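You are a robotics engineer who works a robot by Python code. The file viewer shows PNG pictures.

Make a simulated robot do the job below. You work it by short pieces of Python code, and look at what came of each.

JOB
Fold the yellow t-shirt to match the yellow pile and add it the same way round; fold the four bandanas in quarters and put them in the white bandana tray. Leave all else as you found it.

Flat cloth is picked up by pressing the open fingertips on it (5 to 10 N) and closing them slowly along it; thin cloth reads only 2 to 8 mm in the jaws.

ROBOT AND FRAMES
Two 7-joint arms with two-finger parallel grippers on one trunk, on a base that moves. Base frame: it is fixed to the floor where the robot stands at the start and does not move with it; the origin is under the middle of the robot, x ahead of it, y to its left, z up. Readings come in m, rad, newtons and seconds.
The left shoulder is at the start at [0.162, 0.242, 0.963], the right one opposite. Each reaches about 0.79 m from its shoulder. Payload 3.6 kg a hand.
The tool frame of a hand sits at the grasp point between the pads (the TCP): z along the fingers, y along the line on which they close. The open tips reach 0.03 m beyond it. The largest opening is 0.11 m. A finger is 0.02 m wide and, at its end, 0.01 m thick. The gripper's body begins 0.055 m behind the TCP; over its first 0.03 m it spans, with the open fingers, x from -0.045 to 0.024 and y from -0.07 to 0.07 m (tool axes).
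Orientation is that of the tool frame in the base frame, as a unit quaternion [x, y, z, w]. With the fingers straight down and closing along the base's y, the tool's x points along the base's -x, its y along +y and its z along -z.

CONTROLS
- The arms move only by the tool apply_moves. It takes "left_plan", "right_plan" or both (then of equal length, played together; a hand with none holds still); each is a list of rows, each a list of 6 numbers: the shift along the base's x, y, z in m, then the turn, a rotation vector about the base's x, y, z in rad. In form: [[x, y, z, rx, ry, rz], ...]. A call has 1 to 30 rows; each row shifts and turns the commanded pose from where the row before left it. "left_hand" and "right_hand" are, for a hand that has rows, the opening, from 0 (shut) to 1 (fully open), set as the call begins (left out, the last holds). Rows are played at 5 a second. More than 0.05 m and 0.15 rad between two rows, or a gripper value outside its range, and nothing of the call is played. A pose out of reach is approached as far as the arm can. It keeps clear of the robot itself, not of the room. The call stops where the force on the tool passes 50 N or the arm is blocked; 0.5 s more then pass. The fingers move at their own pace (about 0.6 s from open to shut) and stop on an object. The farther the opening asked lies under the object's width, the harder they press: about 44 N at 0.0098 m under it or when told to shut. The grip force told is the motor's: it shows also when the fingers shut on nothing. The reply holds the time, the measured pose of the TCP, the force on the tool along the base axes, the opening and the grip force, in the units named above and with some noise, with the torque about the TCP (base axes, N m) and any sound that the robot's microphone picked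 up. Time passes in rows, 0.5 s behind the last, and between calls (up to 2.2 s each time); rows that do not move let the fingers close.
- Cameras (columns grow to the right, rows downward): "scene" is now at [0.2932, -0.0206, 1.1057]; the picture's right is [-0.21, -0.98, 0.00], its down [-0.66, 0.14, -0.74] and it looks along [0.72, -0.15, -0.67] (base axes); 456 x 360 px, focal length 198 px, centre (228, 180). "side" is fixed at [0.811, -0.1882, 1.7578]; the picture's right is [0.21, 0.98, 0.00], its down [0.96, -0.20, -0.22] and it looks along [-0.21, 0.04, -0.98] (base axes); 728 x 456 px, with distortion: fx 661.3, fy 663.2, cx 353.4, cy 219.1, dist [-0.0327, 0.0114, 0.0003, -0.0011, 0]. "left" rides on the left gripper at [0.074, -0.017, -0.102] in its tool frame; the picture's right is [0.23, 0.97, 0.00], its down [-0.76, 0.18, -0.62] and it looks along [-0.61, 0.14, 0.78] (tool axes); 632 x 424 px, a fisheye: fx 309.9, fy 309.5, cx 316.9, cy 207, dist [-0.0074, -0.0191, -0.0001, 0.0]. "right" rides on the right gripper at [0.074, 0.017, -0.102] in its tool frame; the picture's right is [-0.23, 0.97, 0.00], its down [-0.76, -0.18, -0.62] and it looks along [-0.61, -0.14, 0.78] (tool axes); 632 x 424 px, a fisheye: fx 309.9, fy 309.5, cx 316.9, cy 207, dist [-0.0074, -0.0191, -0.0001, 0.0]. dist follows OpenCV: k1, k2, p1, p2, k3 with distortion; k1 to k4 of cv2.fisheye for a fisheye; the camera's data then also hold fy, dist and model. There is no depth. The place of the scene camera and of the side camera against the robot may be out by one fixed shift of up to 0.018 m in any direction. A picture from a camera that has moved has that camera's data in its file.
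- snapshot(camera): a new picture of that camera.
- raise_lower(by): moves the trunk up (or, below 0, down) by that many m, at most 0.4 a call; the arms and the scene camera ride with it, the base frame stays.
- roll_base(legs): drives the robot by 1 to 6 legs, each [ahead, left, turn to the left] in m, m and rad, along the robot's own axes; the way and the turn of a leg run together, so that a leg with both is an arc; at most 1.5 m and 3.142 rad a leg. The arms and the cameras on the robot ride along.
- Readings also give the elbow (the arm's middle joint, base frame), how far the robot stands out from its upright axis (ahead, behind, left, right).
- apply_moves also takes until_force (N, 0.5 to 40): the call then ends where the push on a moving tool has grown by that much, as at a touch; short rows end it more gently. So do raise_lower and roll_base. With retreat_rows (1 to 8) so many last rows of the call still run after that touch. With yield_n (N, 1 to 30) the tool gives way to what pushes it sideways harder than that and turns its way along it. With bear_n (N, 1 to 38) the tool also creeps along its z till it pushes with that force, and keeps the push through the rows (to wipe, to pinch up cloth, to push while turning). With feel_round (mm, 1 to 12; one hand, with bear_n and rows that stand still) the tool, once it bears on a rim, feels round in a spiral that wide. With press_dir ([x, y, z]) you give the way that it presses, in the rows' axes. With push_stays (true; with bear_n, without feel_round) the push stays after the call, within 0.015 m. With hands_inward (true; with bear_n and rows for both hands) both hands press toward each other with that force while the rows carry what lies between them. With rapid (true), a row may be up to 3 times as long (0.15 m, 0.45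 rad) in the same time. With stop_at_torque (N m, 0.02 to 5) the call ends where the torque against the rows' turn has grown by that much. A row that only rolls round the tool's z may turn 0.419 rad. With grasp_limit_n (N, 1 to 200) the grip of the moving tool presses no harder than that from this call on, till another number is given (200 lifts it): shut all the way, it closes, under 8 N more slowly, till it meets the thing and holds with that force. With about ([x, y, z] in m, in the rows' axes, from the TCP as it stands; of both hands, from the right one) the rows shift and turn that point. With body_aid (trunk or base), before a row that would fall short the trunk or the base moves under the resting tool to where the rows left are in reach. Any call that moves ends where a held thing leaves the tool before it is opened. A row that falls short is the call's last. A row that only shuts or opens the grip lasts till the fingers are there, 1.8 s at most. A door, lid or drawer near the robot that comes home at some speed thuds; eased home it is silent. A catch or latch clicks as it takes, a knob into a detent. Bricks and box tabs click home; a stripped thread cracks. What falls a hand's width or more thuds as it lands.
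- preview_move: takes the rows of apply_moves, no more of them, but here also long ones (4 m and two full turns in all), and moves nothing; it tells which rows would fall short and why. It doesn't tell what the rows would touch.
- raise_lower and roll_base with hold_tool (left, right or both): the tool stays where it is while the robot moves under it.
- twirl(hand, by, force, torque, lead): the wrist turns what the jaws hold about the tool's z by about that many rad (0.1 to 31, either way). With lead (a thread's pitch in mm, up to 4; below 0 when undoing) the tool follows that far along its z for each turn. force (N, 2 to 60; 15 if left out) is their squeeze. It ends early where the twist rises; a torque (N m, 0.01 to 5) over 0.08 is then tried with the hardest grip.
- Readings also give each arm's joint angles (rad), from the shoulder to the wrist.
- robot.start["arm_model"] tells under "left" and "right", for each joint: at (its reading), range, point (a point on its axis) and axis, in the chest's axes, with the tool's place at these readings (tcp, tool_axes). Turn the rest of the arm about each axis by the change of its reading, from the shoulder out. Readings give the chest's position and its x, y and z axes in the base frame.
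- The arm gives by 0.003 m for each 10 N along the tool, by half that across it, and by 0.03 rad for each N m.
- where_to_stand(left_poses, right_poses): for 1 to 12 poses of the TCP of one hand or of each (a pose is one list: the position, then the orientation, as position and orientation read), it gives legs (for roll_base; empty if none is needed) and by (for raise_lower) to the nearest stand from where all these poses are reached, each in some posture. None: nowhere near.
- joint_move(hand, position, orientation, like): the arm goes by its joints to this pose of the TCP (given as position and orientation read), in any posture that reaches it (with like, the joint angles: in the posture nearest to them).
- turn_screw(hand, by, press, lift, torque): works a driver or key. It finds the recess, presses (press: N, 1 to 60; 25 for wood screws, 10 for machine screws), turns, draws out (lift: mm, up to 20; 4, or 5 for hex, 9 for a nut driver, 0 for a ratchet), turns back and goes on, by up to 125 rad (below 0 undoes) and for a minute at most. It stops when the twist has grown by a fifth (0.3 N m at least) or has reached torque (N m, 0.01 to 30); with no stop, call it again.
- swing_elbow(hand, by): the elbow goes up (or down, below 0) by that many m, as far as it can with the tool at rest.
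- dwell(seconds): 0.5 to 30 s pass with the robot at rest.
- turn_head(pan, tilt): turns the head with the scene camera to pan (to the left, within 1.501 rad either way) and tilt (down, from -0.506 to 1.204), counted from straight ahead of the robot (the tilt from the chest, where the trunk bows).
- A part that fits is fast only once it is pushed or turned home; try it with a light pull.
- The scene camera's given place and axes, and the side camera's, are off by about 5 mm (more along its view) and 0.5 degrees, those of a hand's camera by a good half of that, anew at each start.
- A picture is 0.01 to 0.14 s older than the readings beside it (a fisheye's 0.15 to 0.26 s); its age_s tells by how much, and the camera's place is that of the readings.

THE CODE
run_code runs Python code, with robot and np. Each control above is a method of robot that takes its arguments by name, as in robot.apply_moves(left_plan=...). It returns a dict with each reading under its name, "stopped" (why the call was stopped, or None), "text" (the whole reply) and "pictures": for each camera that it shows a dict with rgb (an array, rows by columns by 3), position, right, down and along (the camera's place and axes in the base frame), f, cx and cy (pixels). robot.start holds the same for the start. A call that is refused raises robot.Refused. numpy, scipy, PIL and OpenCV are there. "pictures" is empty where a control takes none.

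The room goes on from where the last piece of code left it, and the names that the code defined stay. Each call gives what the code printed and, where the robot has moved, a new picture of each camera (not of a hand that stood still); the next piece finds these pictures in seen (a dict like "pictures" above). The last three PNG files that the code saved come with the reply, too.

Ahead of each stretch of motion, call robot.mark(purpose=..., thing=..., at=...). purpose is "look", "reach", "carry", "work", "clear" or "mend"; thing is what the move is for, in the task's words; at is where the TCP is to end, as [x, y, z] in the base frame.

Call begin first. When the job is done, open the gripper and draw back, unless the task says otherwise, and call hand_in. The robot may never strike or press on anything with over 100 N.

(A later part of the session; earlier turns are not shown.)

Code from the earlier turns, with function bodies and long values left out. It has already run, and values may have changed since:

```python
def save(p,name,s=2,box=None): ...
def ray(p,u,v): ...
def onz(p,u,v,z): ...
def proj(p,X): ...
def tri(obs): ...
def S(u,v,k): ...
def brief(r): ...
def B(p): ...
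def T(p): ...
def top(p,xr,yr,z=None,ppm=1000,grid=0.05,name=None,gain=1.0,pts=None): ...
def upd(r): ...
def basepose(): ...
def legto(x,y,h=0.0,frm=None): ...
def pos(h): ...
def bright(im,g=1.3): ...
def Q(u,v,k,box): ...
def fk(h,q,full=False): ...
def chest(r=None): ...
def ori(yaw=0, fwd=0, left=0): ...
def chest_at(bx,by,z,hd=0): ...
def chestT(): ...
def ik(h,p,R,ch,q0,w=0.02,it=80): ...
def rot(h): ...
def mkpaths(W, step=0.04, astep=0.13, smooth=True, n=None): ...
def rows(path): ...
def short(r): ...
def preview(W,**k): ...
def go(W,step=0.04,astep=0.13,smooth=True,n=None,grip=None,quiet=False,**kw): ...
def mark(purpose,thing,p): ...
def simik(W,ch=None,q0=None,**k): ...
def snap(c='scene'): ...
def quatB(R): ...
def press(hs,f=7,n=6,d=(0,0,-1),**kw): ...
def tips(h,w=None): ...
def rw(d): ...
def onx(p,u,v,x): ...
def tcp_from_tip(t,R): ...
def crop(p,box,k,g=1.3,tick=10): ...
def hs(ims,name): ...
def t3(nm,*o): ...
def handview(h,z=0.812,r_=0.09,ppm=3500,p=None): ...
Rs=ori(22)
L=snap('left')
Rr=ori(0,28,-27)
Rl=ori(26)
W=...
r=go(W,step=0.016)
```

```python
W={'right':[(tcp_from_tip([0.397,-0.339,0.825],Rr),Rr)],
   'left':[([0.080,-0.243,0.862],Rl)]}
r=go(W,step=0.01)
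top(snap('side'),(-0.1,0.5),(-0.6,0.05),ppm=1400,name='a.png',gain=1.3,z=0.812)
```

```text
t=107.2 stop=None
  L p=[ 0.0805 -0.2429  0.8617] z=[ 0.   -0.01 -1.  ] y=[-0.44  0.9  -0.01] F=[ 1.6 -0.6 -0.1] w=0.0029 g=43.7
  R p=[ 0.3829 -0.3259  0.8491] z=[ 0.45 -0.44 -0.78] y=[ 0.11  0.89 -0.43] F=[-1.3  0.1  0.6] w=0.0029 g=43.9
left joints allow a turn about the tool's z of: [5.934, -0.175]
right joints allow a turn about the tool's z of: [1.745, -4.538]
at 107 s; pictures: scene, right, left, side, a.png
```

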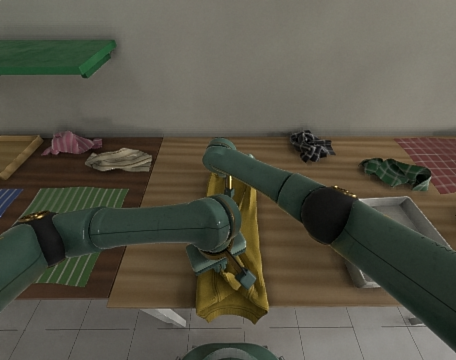

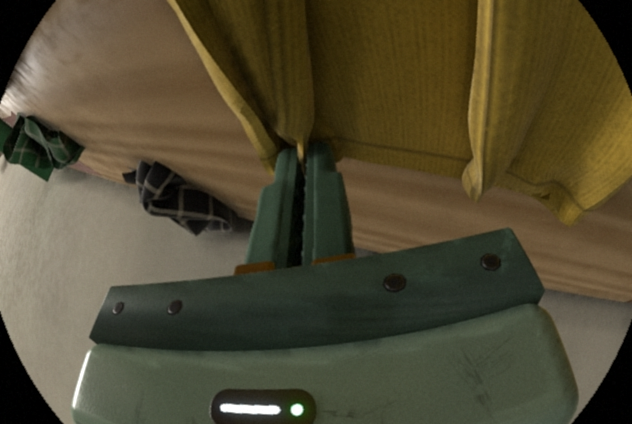

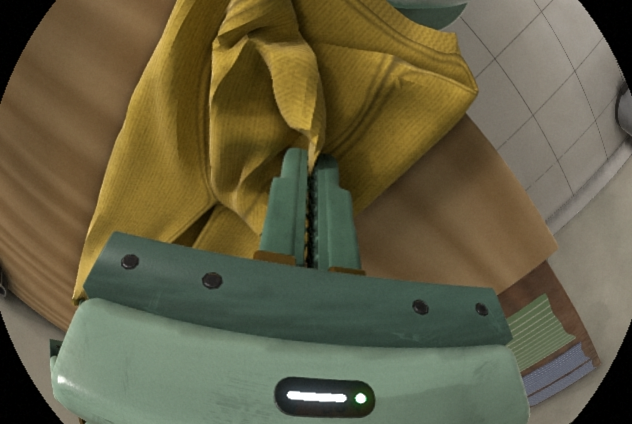

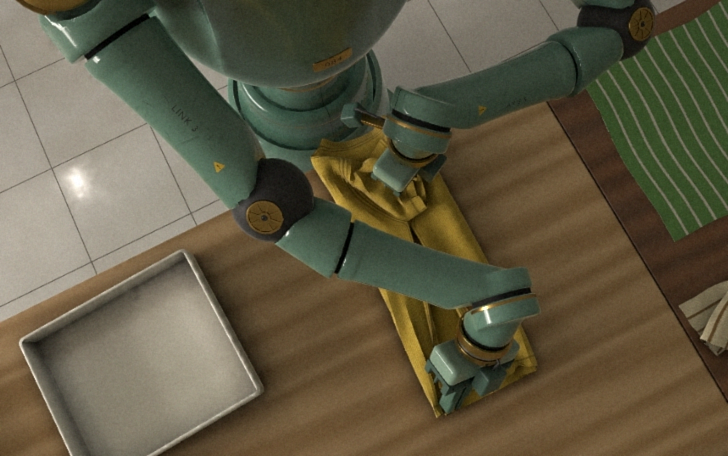

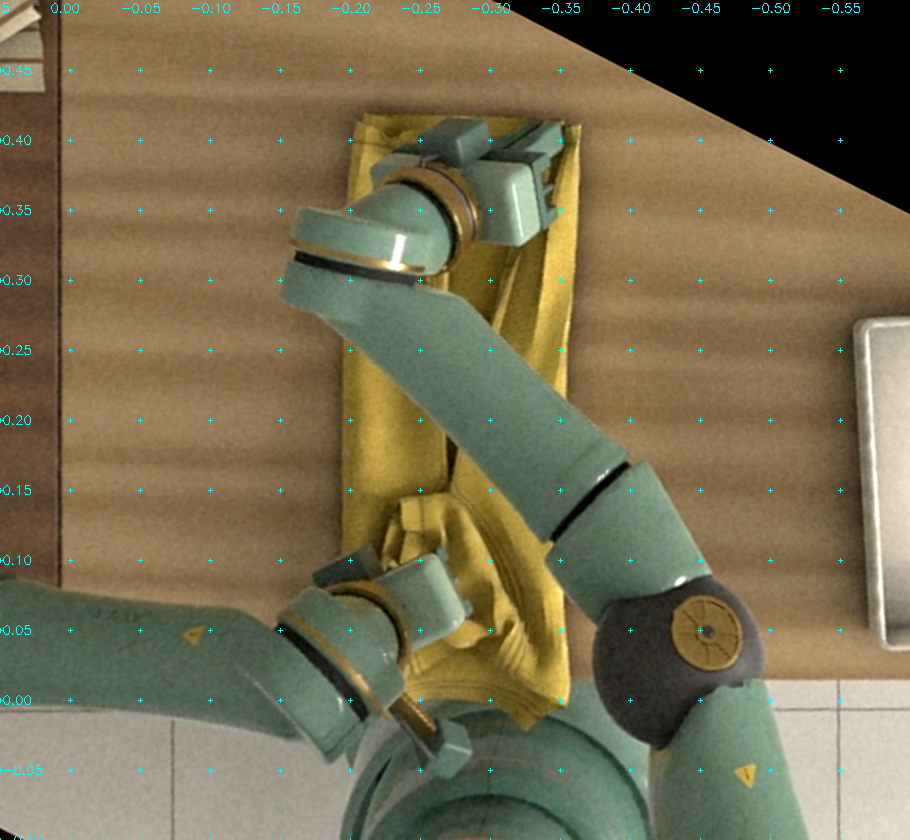

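```python
W={'right':[(tcp_from_tip([0.397,-0.345,0.829],Rr),Rr),(tcp_from_tip([0.397,-0.346,0.826],Rr),Rr)],
   'left':[([0.083,-0.268,0.872],Rl),([0.084,-0.284,0.862],Rl)]}
r=go(W,step=0.01)
top(snap('side'),(-0.1,0.5),(-0.6,0.05),ppm=1400,name='a.png',gain=1.3,z=0.812)
```

```text
t=108.7 stop=None
  L p=[ 0.0836 -0.2843  0.8627] z=[-0.  0. -1.] y=[-0.44  0.9   0.  ] F=[1.1 0.  0.2] w=0.0029 g=43.9
  R p=[ 0.3837 -0.333   0.8491] z=[ 0.45 -0.44 -0.78] y=[ 0.11  0.89 -0.44] F=[-0.7  0.3  0.3] w=0.0029 g=44.2
left joints allow a turn about the tool's z of: [5.934, -0.175]
right joints allow a turn about the tool's z of: [1.745, -4.538]
at 109 s; pictures: scene, right, left, side, a.png
```

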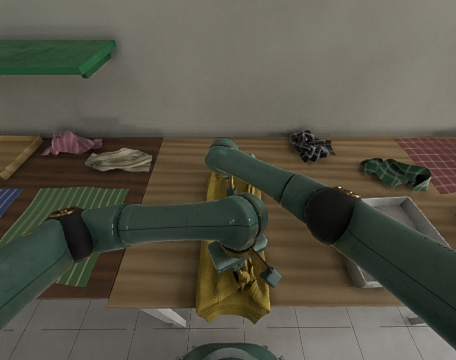

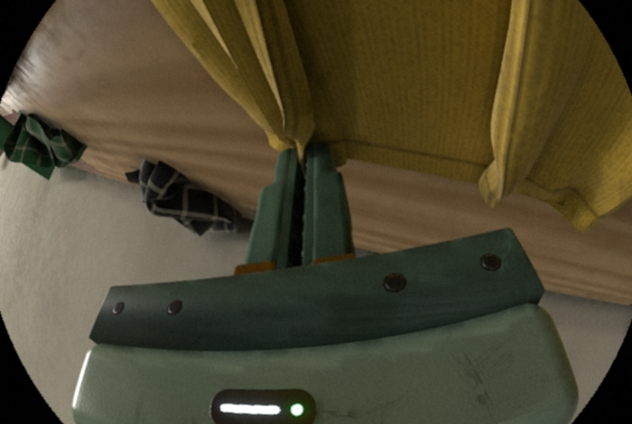

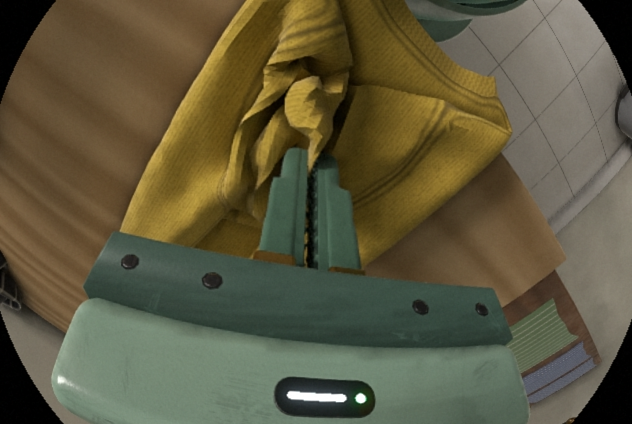

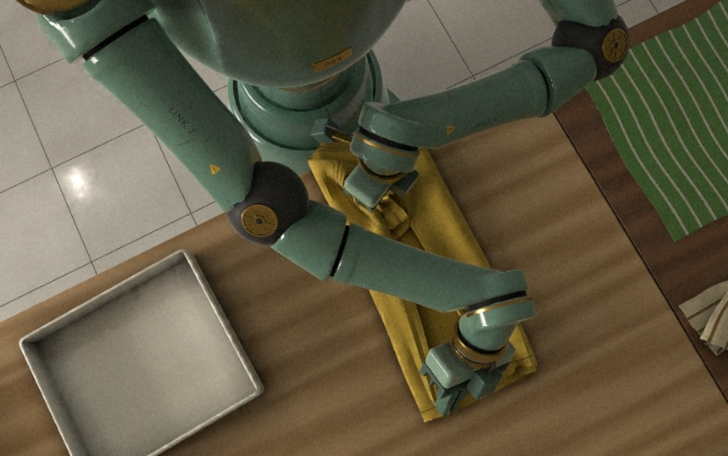

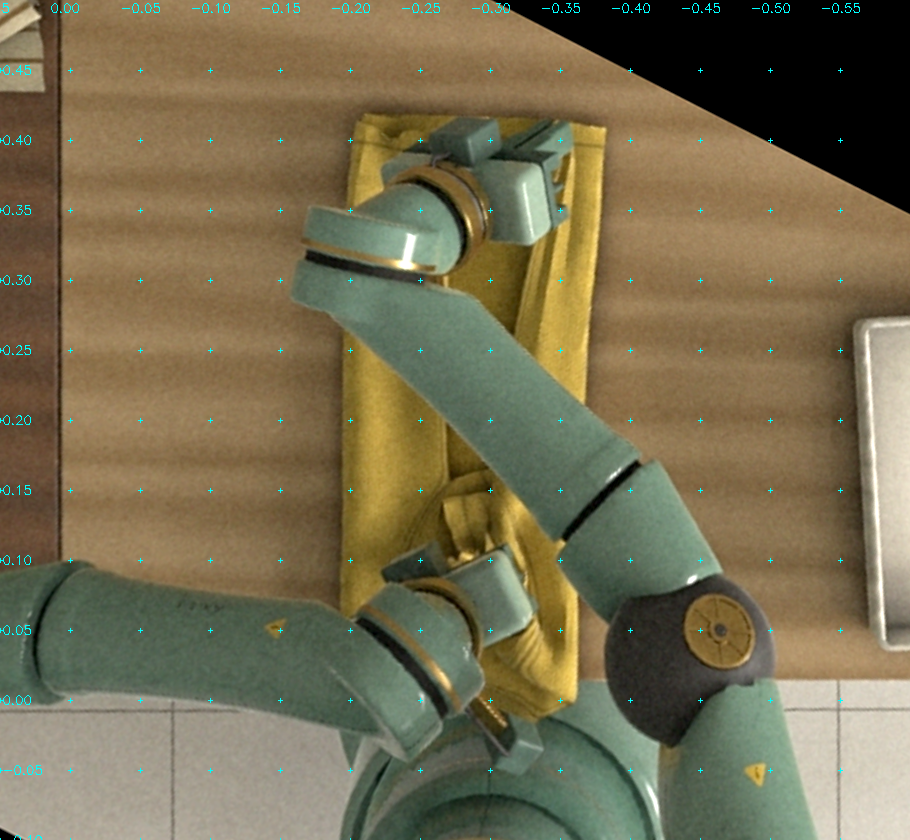

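```python
mark('clear','yellow t-shirt',[0.12,-0.14,0.95])
upd(robot.apply_moves(left_plan=[[0]*6]*2,right_plan=[[0]*6]*2,left_hand=0.3,right_hand=0.25))
pl,pr=pos('left'),pos('right')
W={'right':[(pr+[-0.003,0.03,0.012],Rr),([0.34,-0.31,0.93],ori(0,18,-10)),([0.25,-0.42,0.96],ori(0,5))],
   'left':[(pl+[-0.005,0.03,0.018],Rl),([0.10,-0.20,0.93],ori(15)),([0.15,-0.14,0.95],ori(0))]}
r=go(W,step=0.03)
SC,SD,L,R_=snap(),snap('side'),snap('left'),snap('right')
hs([top(SC,(-0.05,0.45),(-0.42,-0.15),ppm=2000,gain=1.3,z=0.815),top(SD,(-0.05,0.45),(-0.42,-0.15),ppm=2000,gain=1.3,z=0.815)],'a.png')
```

```text
t=112.4 stop=None
  L p=[ 0.1498 -0.1393  0.9497] z=[ 0. -0. -1.] y=[-0.  1. -0.] F=[ 0.2 -0.3 -0.1] w=0.0331 g=0.0
  R p=[ 0.2499 -0.4209  0.9595] z=[ 0.09  0.   -1.  ] y=[0.01 1.   0.  ] F=[-0.1 -0.1 -0.3] w=0.0281 g=0.1
left joints allow a turn about the tool's z of: [5.411, -0.873]
right joints allow a turn about the tool's z of: [1.222, -5.061]
at 112 s; pictures: scene, right, left, side, a.png
```

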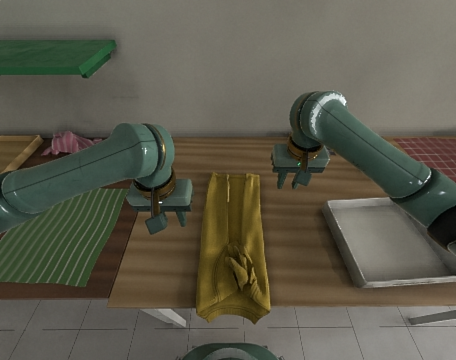

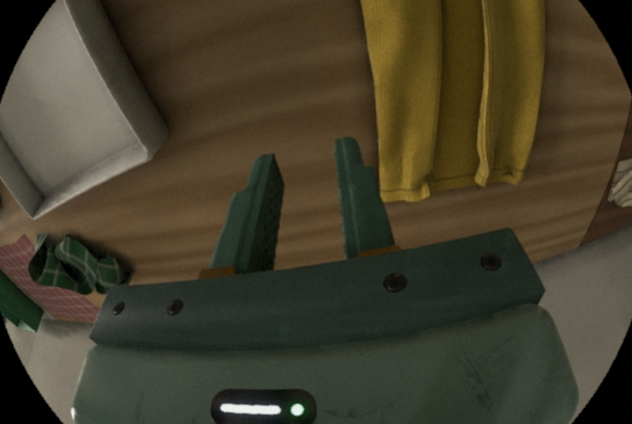

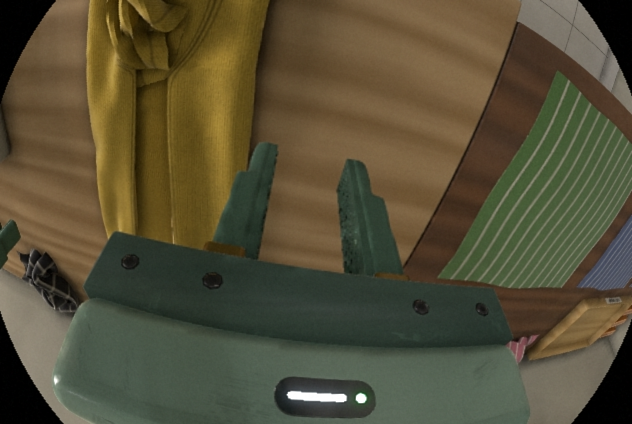

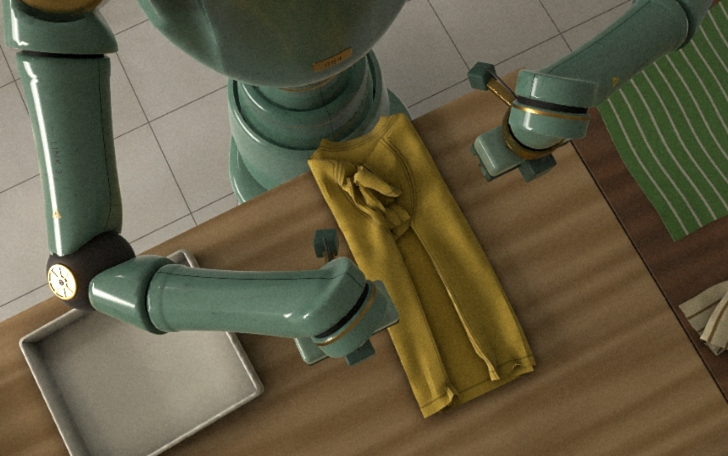

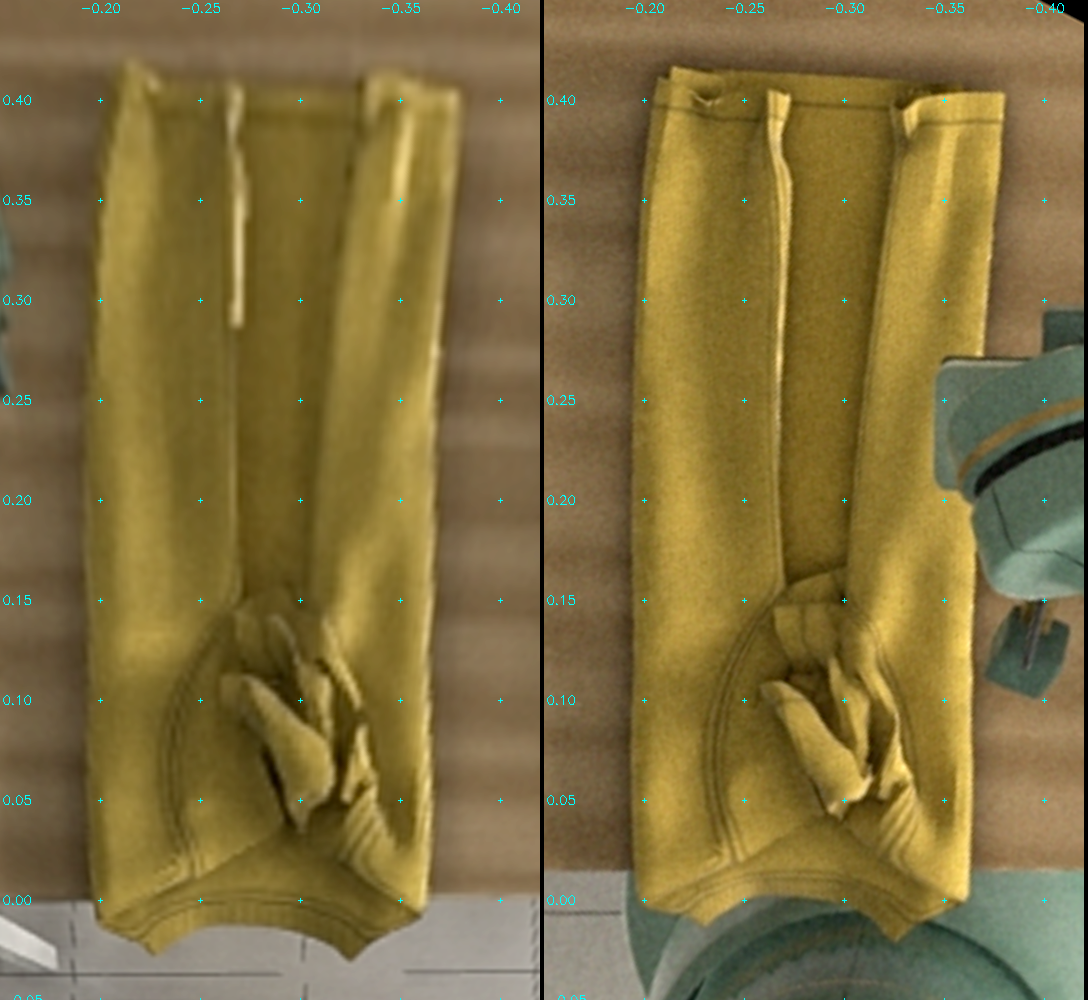

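```python
hs([crop(SD,(320,140,420,240),6),crop(SC,(210,235,270,305),8)],'a.png')
```

```text
at 112 s; pictures: a.png
```

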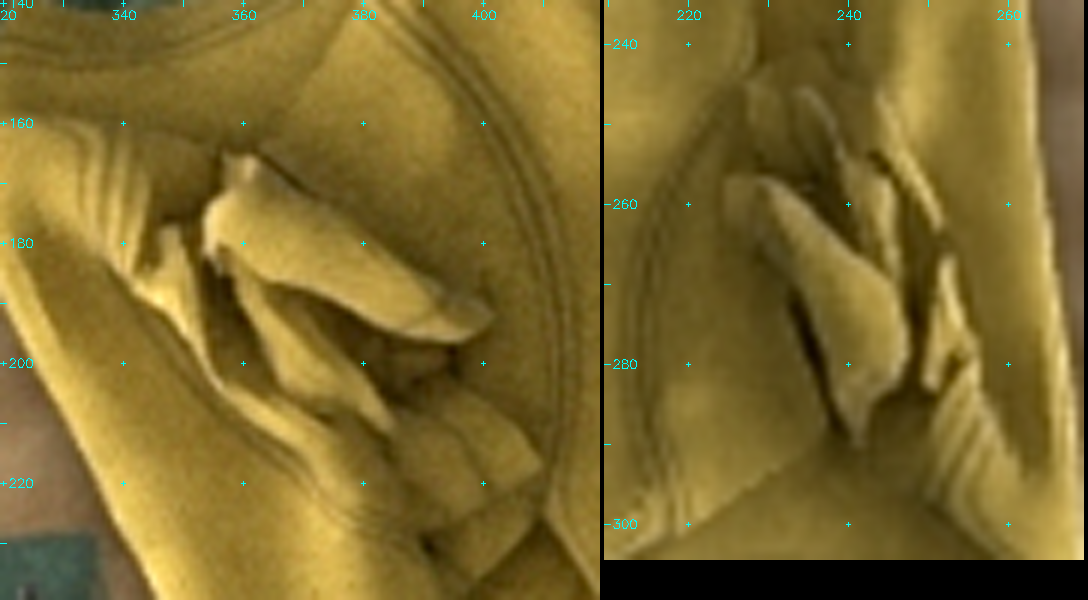

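```python
t3('tip',(SD,401,193),(SC,224.5,257.5)); t3('crest',(SD,390,196),(SC,229,257)); t3('near',(SD,360,165),(SC,241,289)); t3('ref armpit',(SD,410,226),(SC,227,244))
W={'right':[([0.13,-0.31,0.92],ori(24)),([0.092,-0.274,0.878],ori(30))],'left':[([0.25,-0.15,0.95],ori(0,12)),([0.34,-0.17,0.92],ori(0,22,-6))]}
mark('mend','yellow t-shirt',[0.075,-0.228,0.855])
r=go(W,step=0.03,grip={'right':0.04,'left':0.034})
R_=snap('right'); hs([handview('right',0.825,p=R_),crop(R_,(220,60,400,220),4)],'a.png')
```

```text
tip [ 0.1088 -0.2602  0.8187] [0.0001, 0.0001]
crest [ 0.1074 -0.2746  0.8237] [0.0031, 0.0031]
near [ 0.0394 -0.2966  0.8094] [0.0038, 0.0038]
ref armpit [ 0.155  -0.2669  0.7949] [0.0007, 0.0007]
t=114.7 stop=None
  L p=[ 0.3405 -0.1695  0.9202] z=[ 0.37 -0.1  -0.92] y=[ 0.02  0.99 -0.1 ] F=[ 0.1  0.4 -0.3] w=0.0331 g=0.1
  R p=[ 0.092  -0.2742  0.8784] z=[-0. -0. -1.] y=[-0.5   0.87  0.  ] F=[-0.2 -0.3  0.2] w=0.04 g=0.1
left joints allow a turn about the tool's z of: [4.538, -2.094]
right joints allow a turn about the tool's z of: [1.047, -5.061]
at 115 s; pictures: scene, right, left, side, a.png
```

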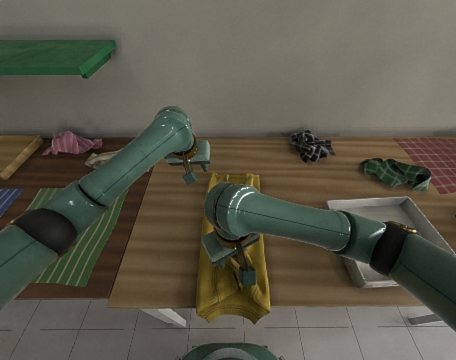

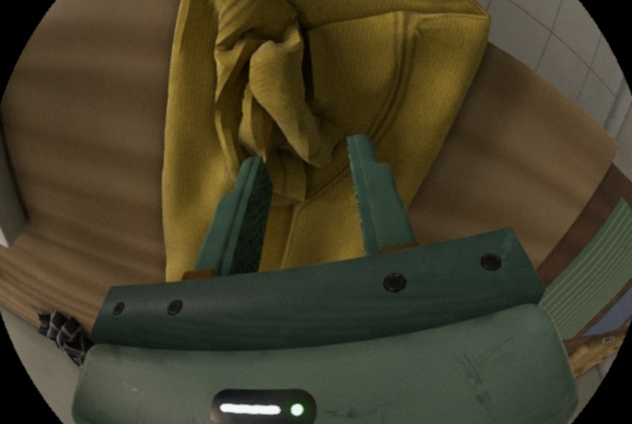

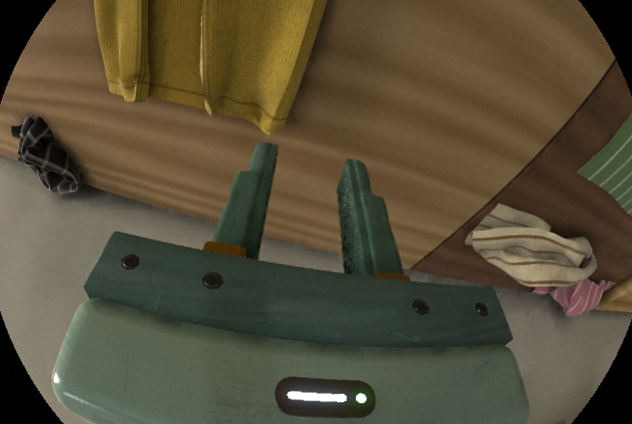

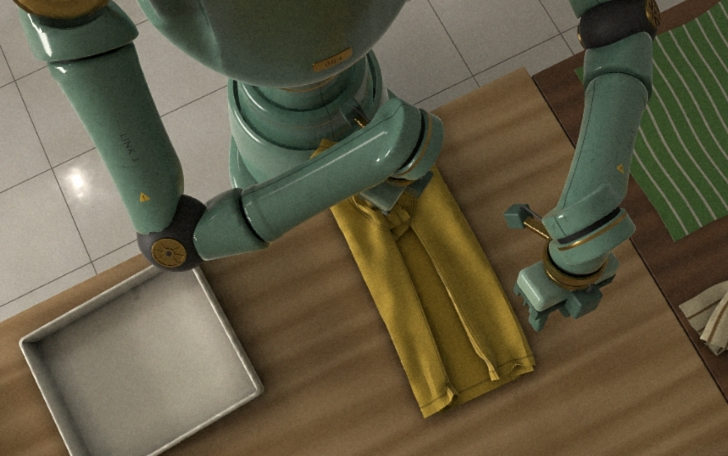

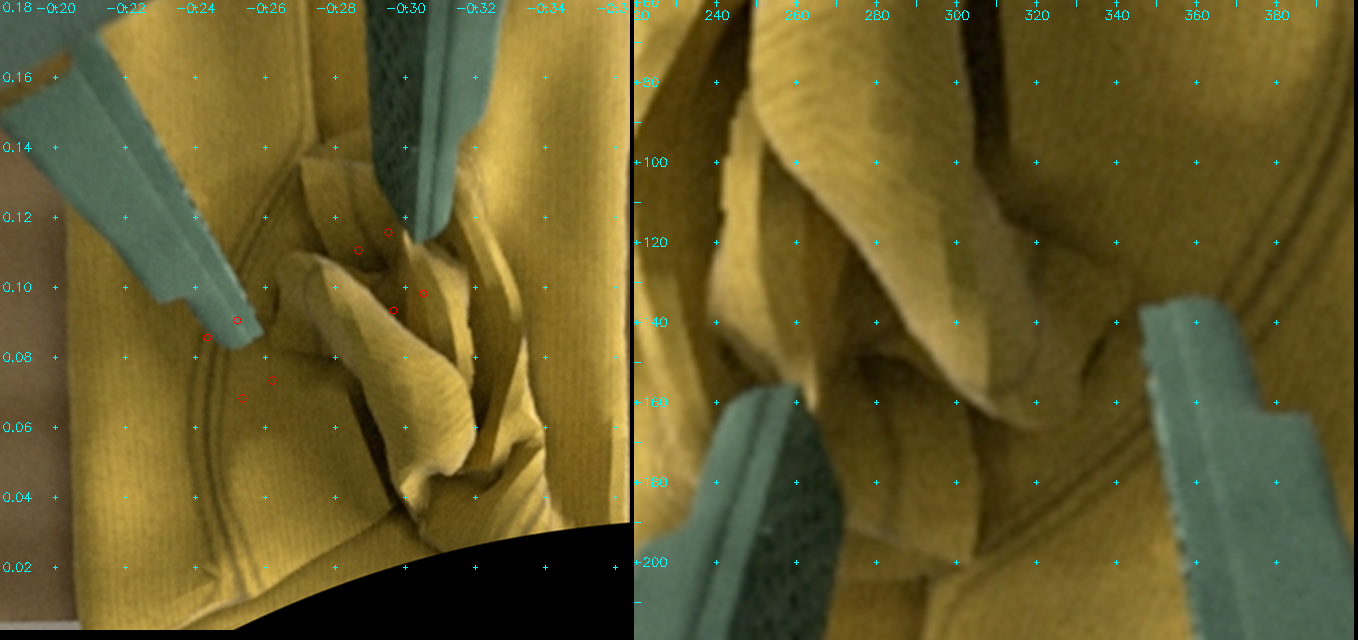

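```python
go({'right':[([0.096,-0.270,0.8475],ori(32))]},step=0.012,grip={'right':0.036},quiet=True)
r=upd(robot.apply_moves(right_plan=[[0]*6]*3,right_hand=0)); 
r=go({'right':[([0.088,-0.258,0.862],ori(40)),([0.073,-0.234,0.853],ori(52))]},step=0.01)
R_=snap('right'); hs([handview('right',0.818,0.12,2600,p=R_),top(snap(),(-0.05,0.2),(-0.42,-0.15),ppm=2400,gain=1.3,z=0.815)],'a.png')
```

```text
t=119.2 stop=None
  L p=[ 0.3402 -0.1698  0.9202] z=[ 0.37 -0.1  -0.92] y=[ 0.02  0.99 -0.1 ] F=[ 0.3  0.1 -0.2] w=0.0331 g=0.2
  R p=[ 0.0735 -0.2336  0.8527] z=[ 0. -0. -1.] y=[-0.79  0.61 -0.  ] F=[ 0.  -0.2  0. ] w=0.0029 g=43.5
right joints allow a turn about the tool's z of: [1.396, -4.538]
at 119 s; pictures: scene, right, side, a.png
```

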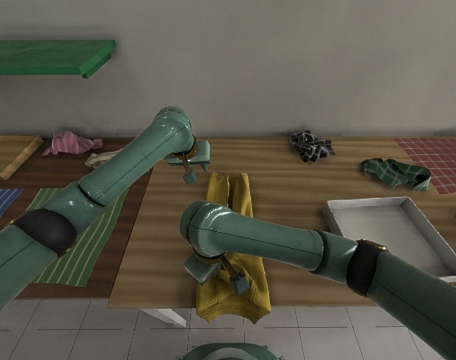

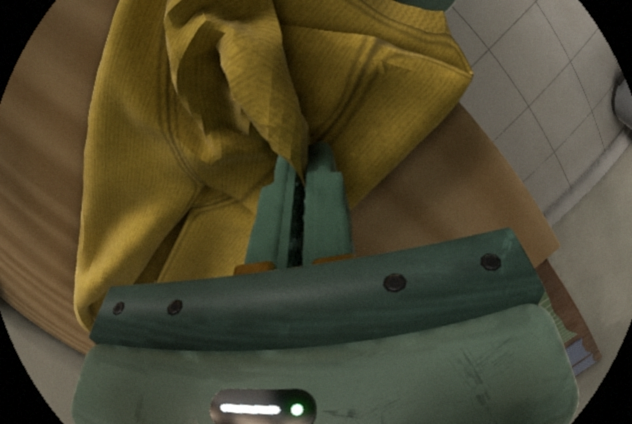

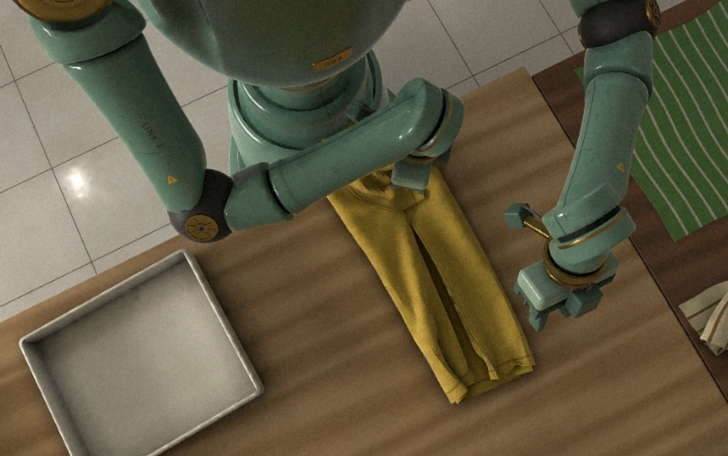

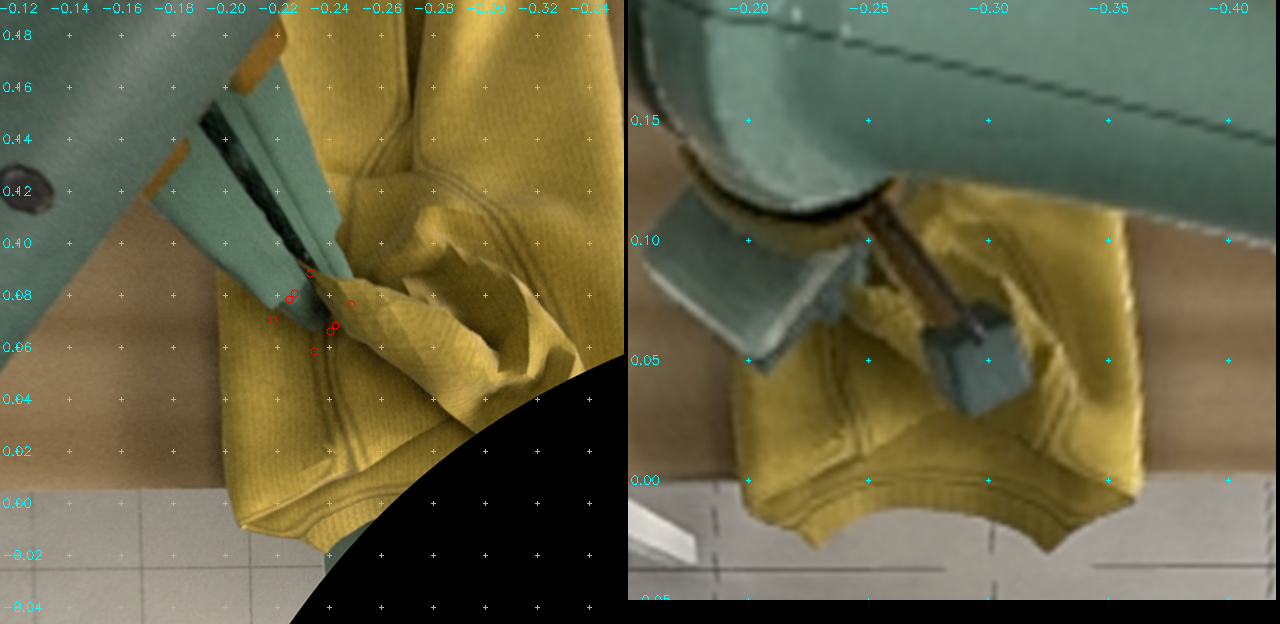

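```python
save(bright(R_['rgb'],1.7),'a.png',5,(140,0,400,240))
top(snap('side'),(-0.1,0.5),(-0.5,-0.1),ppm=1600,name='b.png',gain=1.3,z=0.812)
```

```text
at 119 s; pictures: a.png, b.png
```

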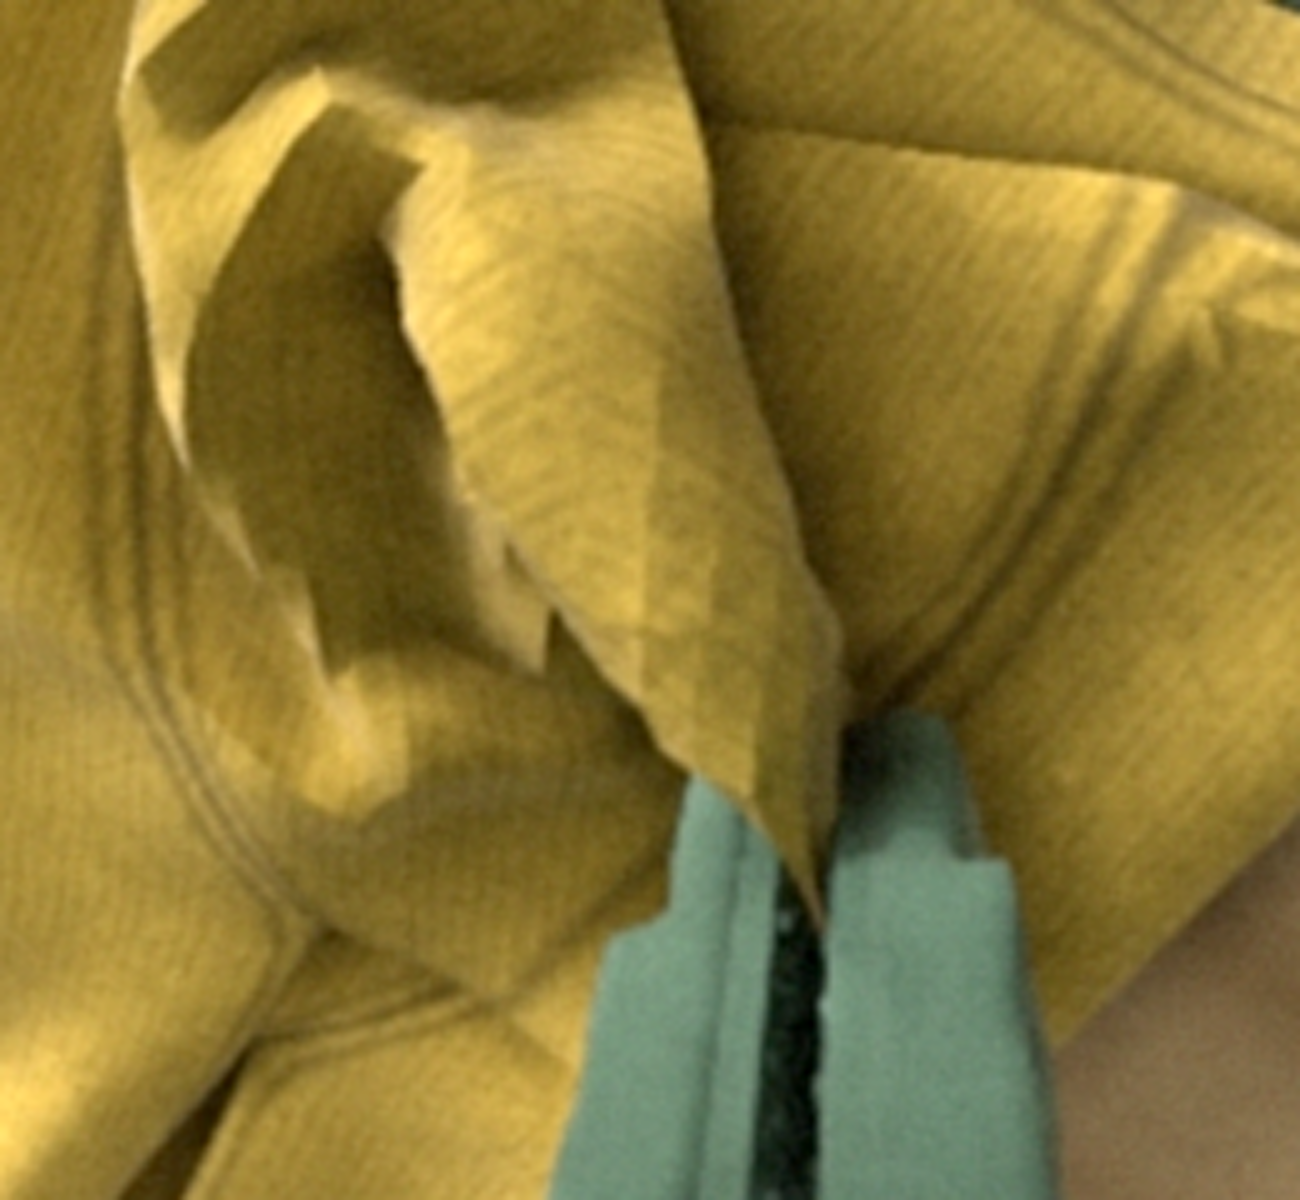

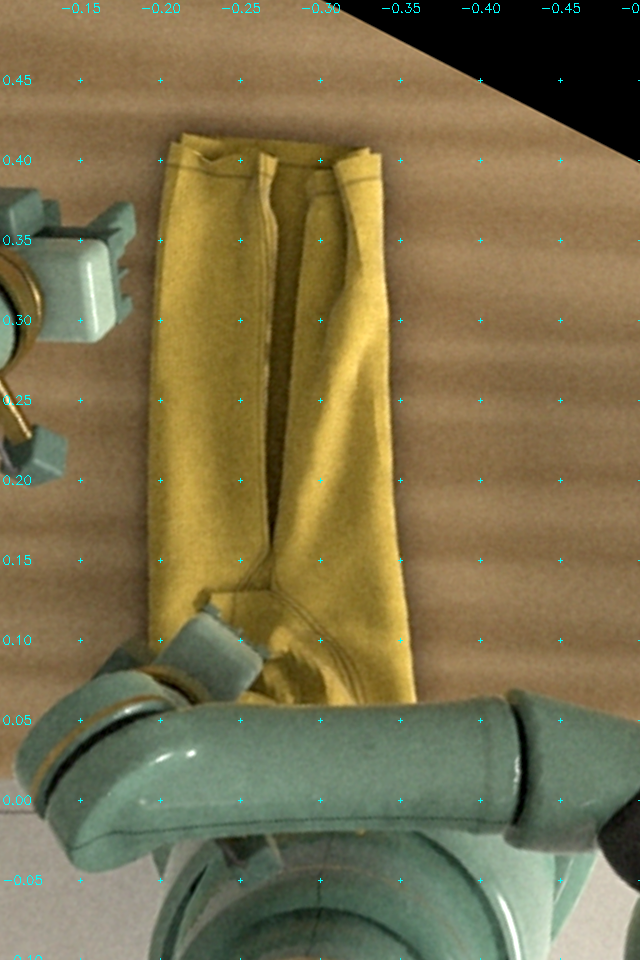

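```python
W={'right':[([0.085,-0.27,0.895],ori(35)),([0.10,-0.365,0.935],ori(0)),([0.108,-0.45,0.90],ori(-30)),([0.11,-0.488,0.848],ori(-45))]}
preview(W,step=0.02)
mark('mend','yellow t-shirt',W['right'][-1][0])
r=go(W,step=0.02)
R_=snap('right'); hs([handview('right',0.812,0.12,2600,p=R_),top(snap(),(-0.05,0.45),(-0.6,-0.15),ppm=1600,gain=1.3,z=0.812)],'a.png')
```

```text
rows 16 every row is in reach
t=123.0 stop=None
  L p=[ 0.3402 -0.1698  0.9202] z=[ 0.37 -0.1  -0.92] y=[ 0.02  0.99 -0.1 ] F=[ 0.5  0.2 -0.5] w=0.0331 g=0.1
  R p=[ 0.11   -0.4884  0.848 ] z=[ 0.  0. -1.] y=[0.71 0.71 0.  ] F=[-0.1  0.   0.1] w=0.0029 g=43.6
right joints allow a turn about the tool's z of: [0.349, -5.585]
at 123 s; pictures: scene, right, side, a.png
```

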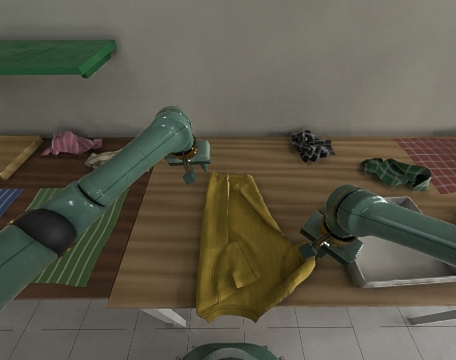

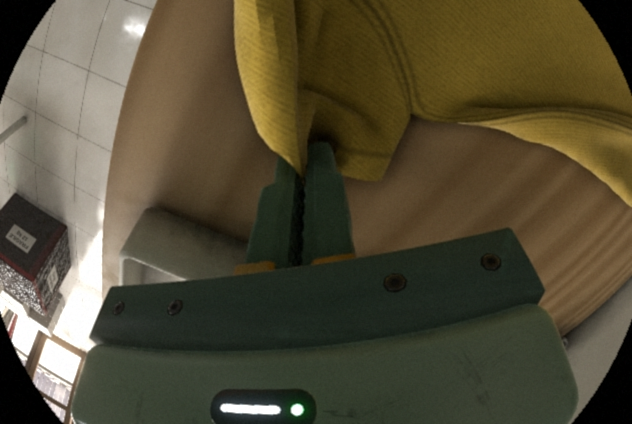

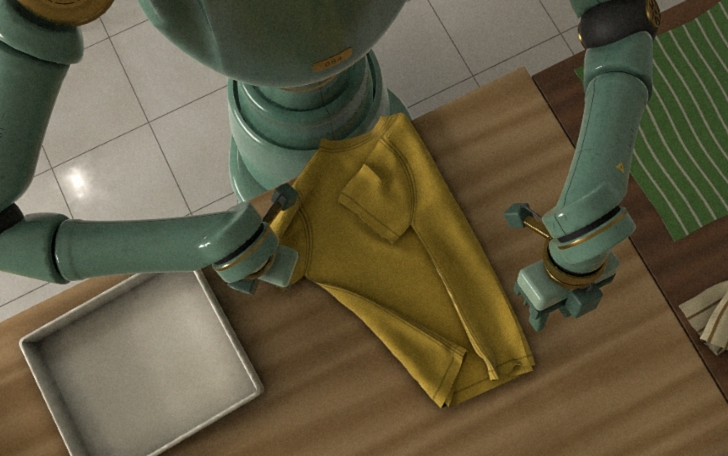

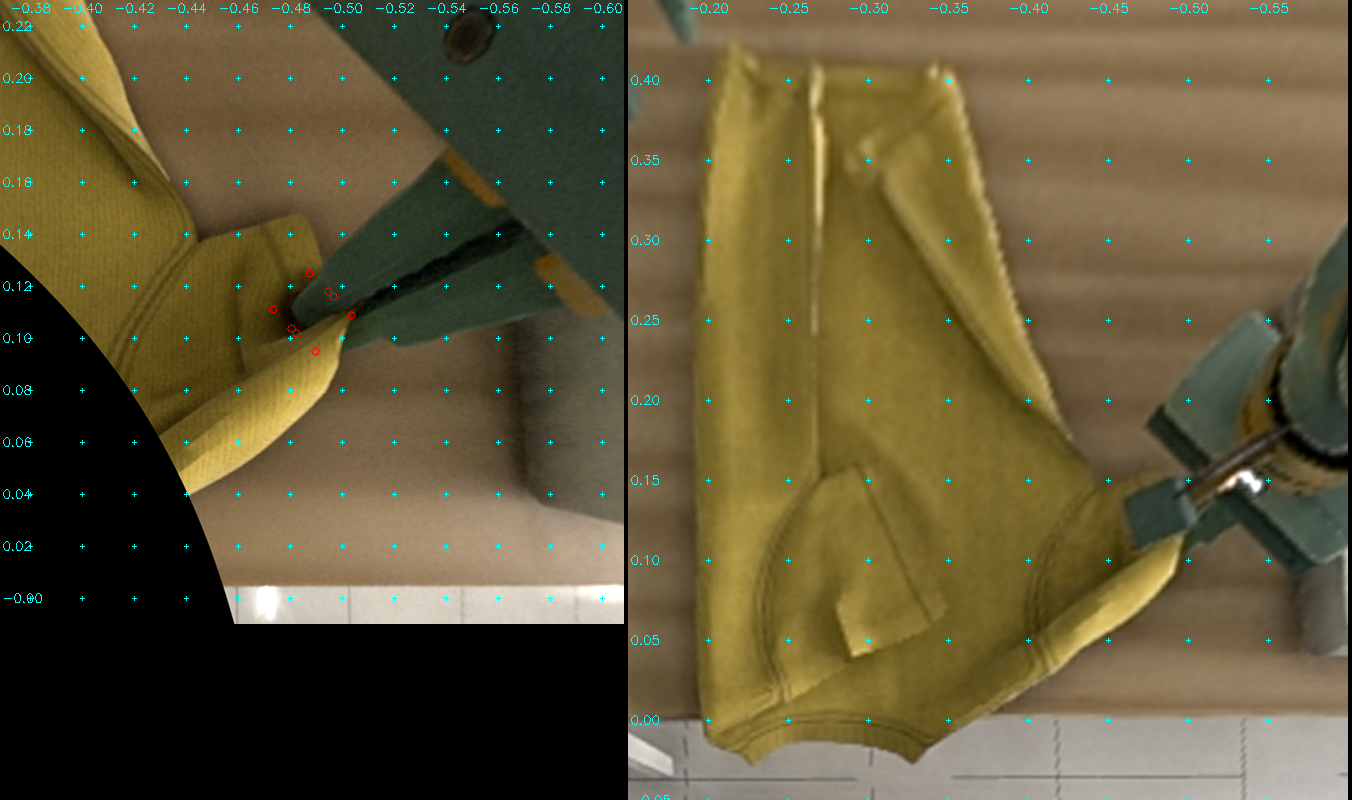

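```python
upd(robot.apply_moves(right_plan=[rw([0,0,-0.003])]*2,right_hand=0.2))
Rr=ori(-45)
r=go({'right':[([0.062,-0.517,0.8415],Rr),([0.052,-0.522,0.85],Rr),([0.07,-0.51,0.90],ori(-30)),([0.11,-0.50,0.92],ori(10))]},step=0.013)
R_=snap('right'); hs([handview('right',0.81,0.12,2600,p=R_),top(snap(),(-0.05,0.45),(-0.6,-0.15),ppm=1600,gain=1.3,z=0.812)],'a.png')
```

```text
t=127.3 stop=None
  L p=[ 0.3403 -0.1699  0.9201] z=[ 0.37 -0.1  -0.92] y=[ 0.02  0.99 -0.1 ] F=[ 0.5  0.3 -0.5] w=0.0331 g=0.0
  R p=[ 0.1103 -0.4996  0.9204] z=[-0.  0. -1.] y=[-0.17  0.98  0.  ] F=[ 0.   0.  -0.1] w=0.022 g=0.0
right joints allow a turn about the tool's z of: [1.222, -5.061]
at 127 s; pictures: scene, right, side, a.png
```

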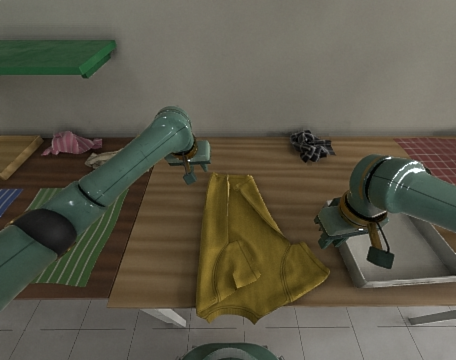

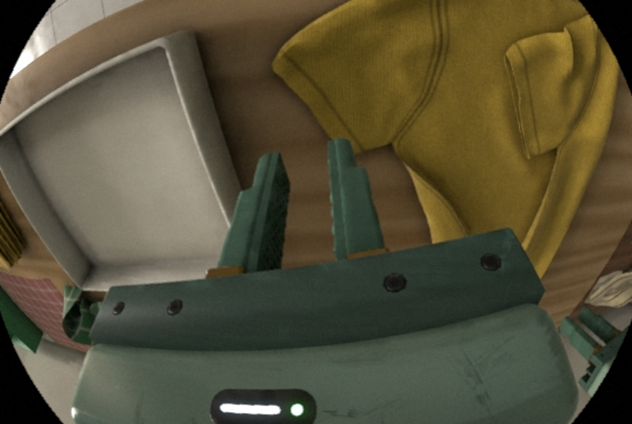

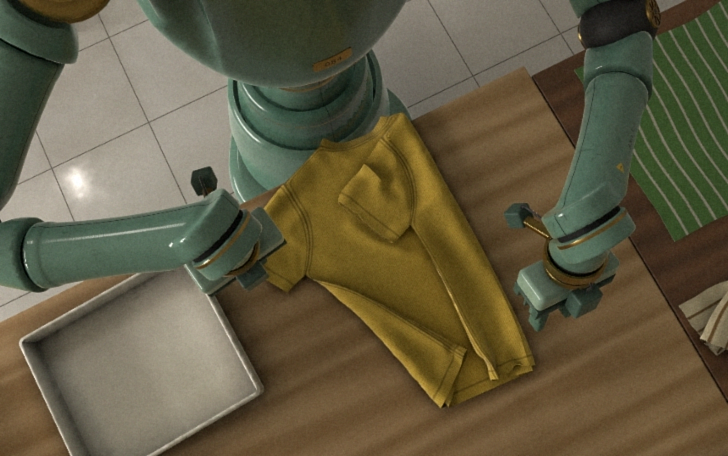

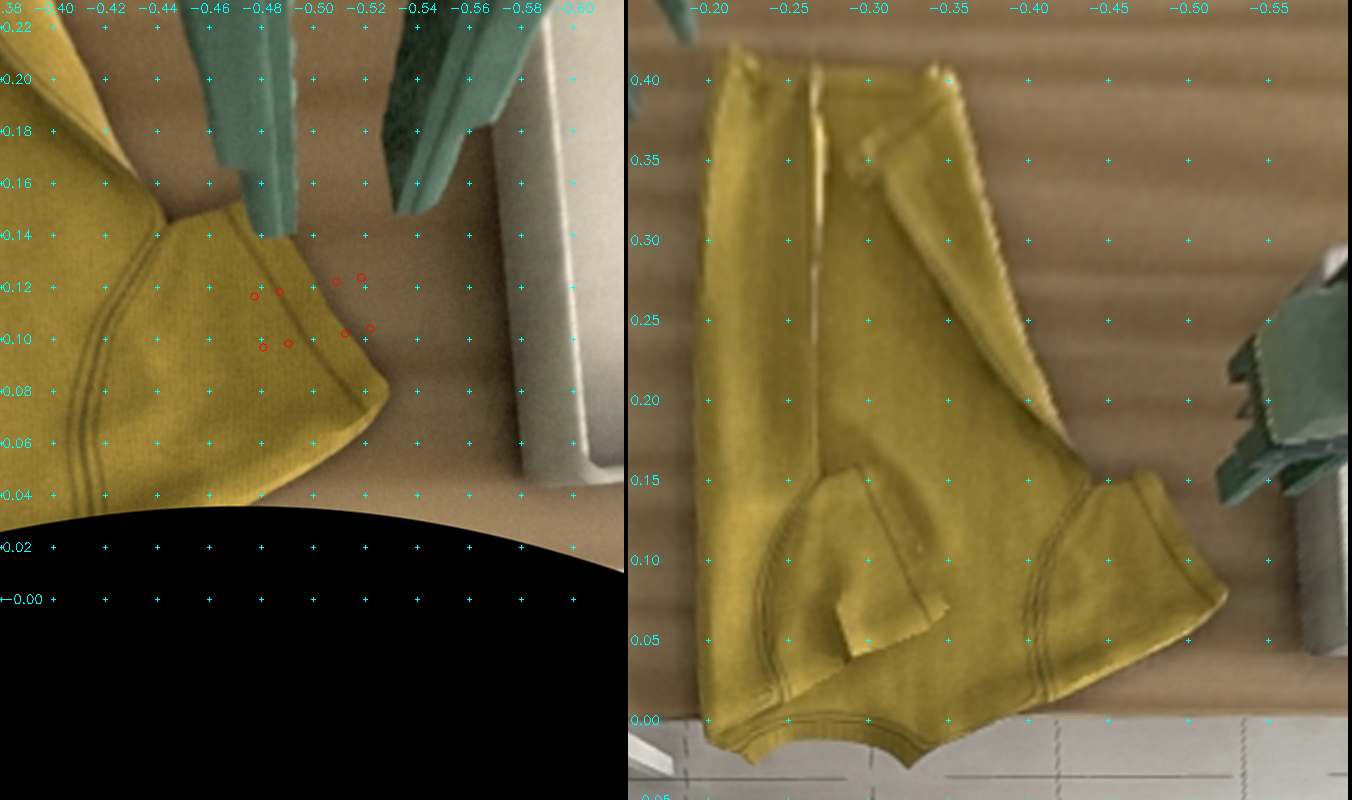

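```python
W={'right':[([0.10,-0.50,0.875],ori(28)),([0.098,-0.499,0.845],ori(33))],'left':[([0.345,-0.26,0.90],ori(15,15)),([0.345,-0.30,0.872],ori(25,12))]}
preview(W)
mark('reach','yellow t-shirt',W['right'][-1][0])
r=go(W,step=0.025,grip={'right':0.034,'left':0.04})
L=snap('left'); hs([handview('left',0.815,p=L),handview('right',0.808)],'a.png'); save(bright(L['rgb']),'b.png',3,(130,0,500,260))
```

```text
rows 4 every row is in reach
t=129.2 stop=None
  L p=[ 0.3439 -0.3003  0.8717] z=[ 0.21  0.   -0.98] y=[-0.41  0.91 -0.09] F=[ 0.1  0.2 -0.4] w=0.04 g=0.0
  R p=[ 0.0975 -0.4991  0.8446] z=[ 0.  0. -1.] y=[-0.54  0.84  0.  ] F=[-0.  -0.1  0.1] w=0.0339 g=0.1
left joints allow a turn about the tool's z of: [4.887, -1.222]
right joints allow a turn about the tool's z of: [1.745, -4.189]
at 129 s; pictures: scene, right, left, side, a.png, b.png
```

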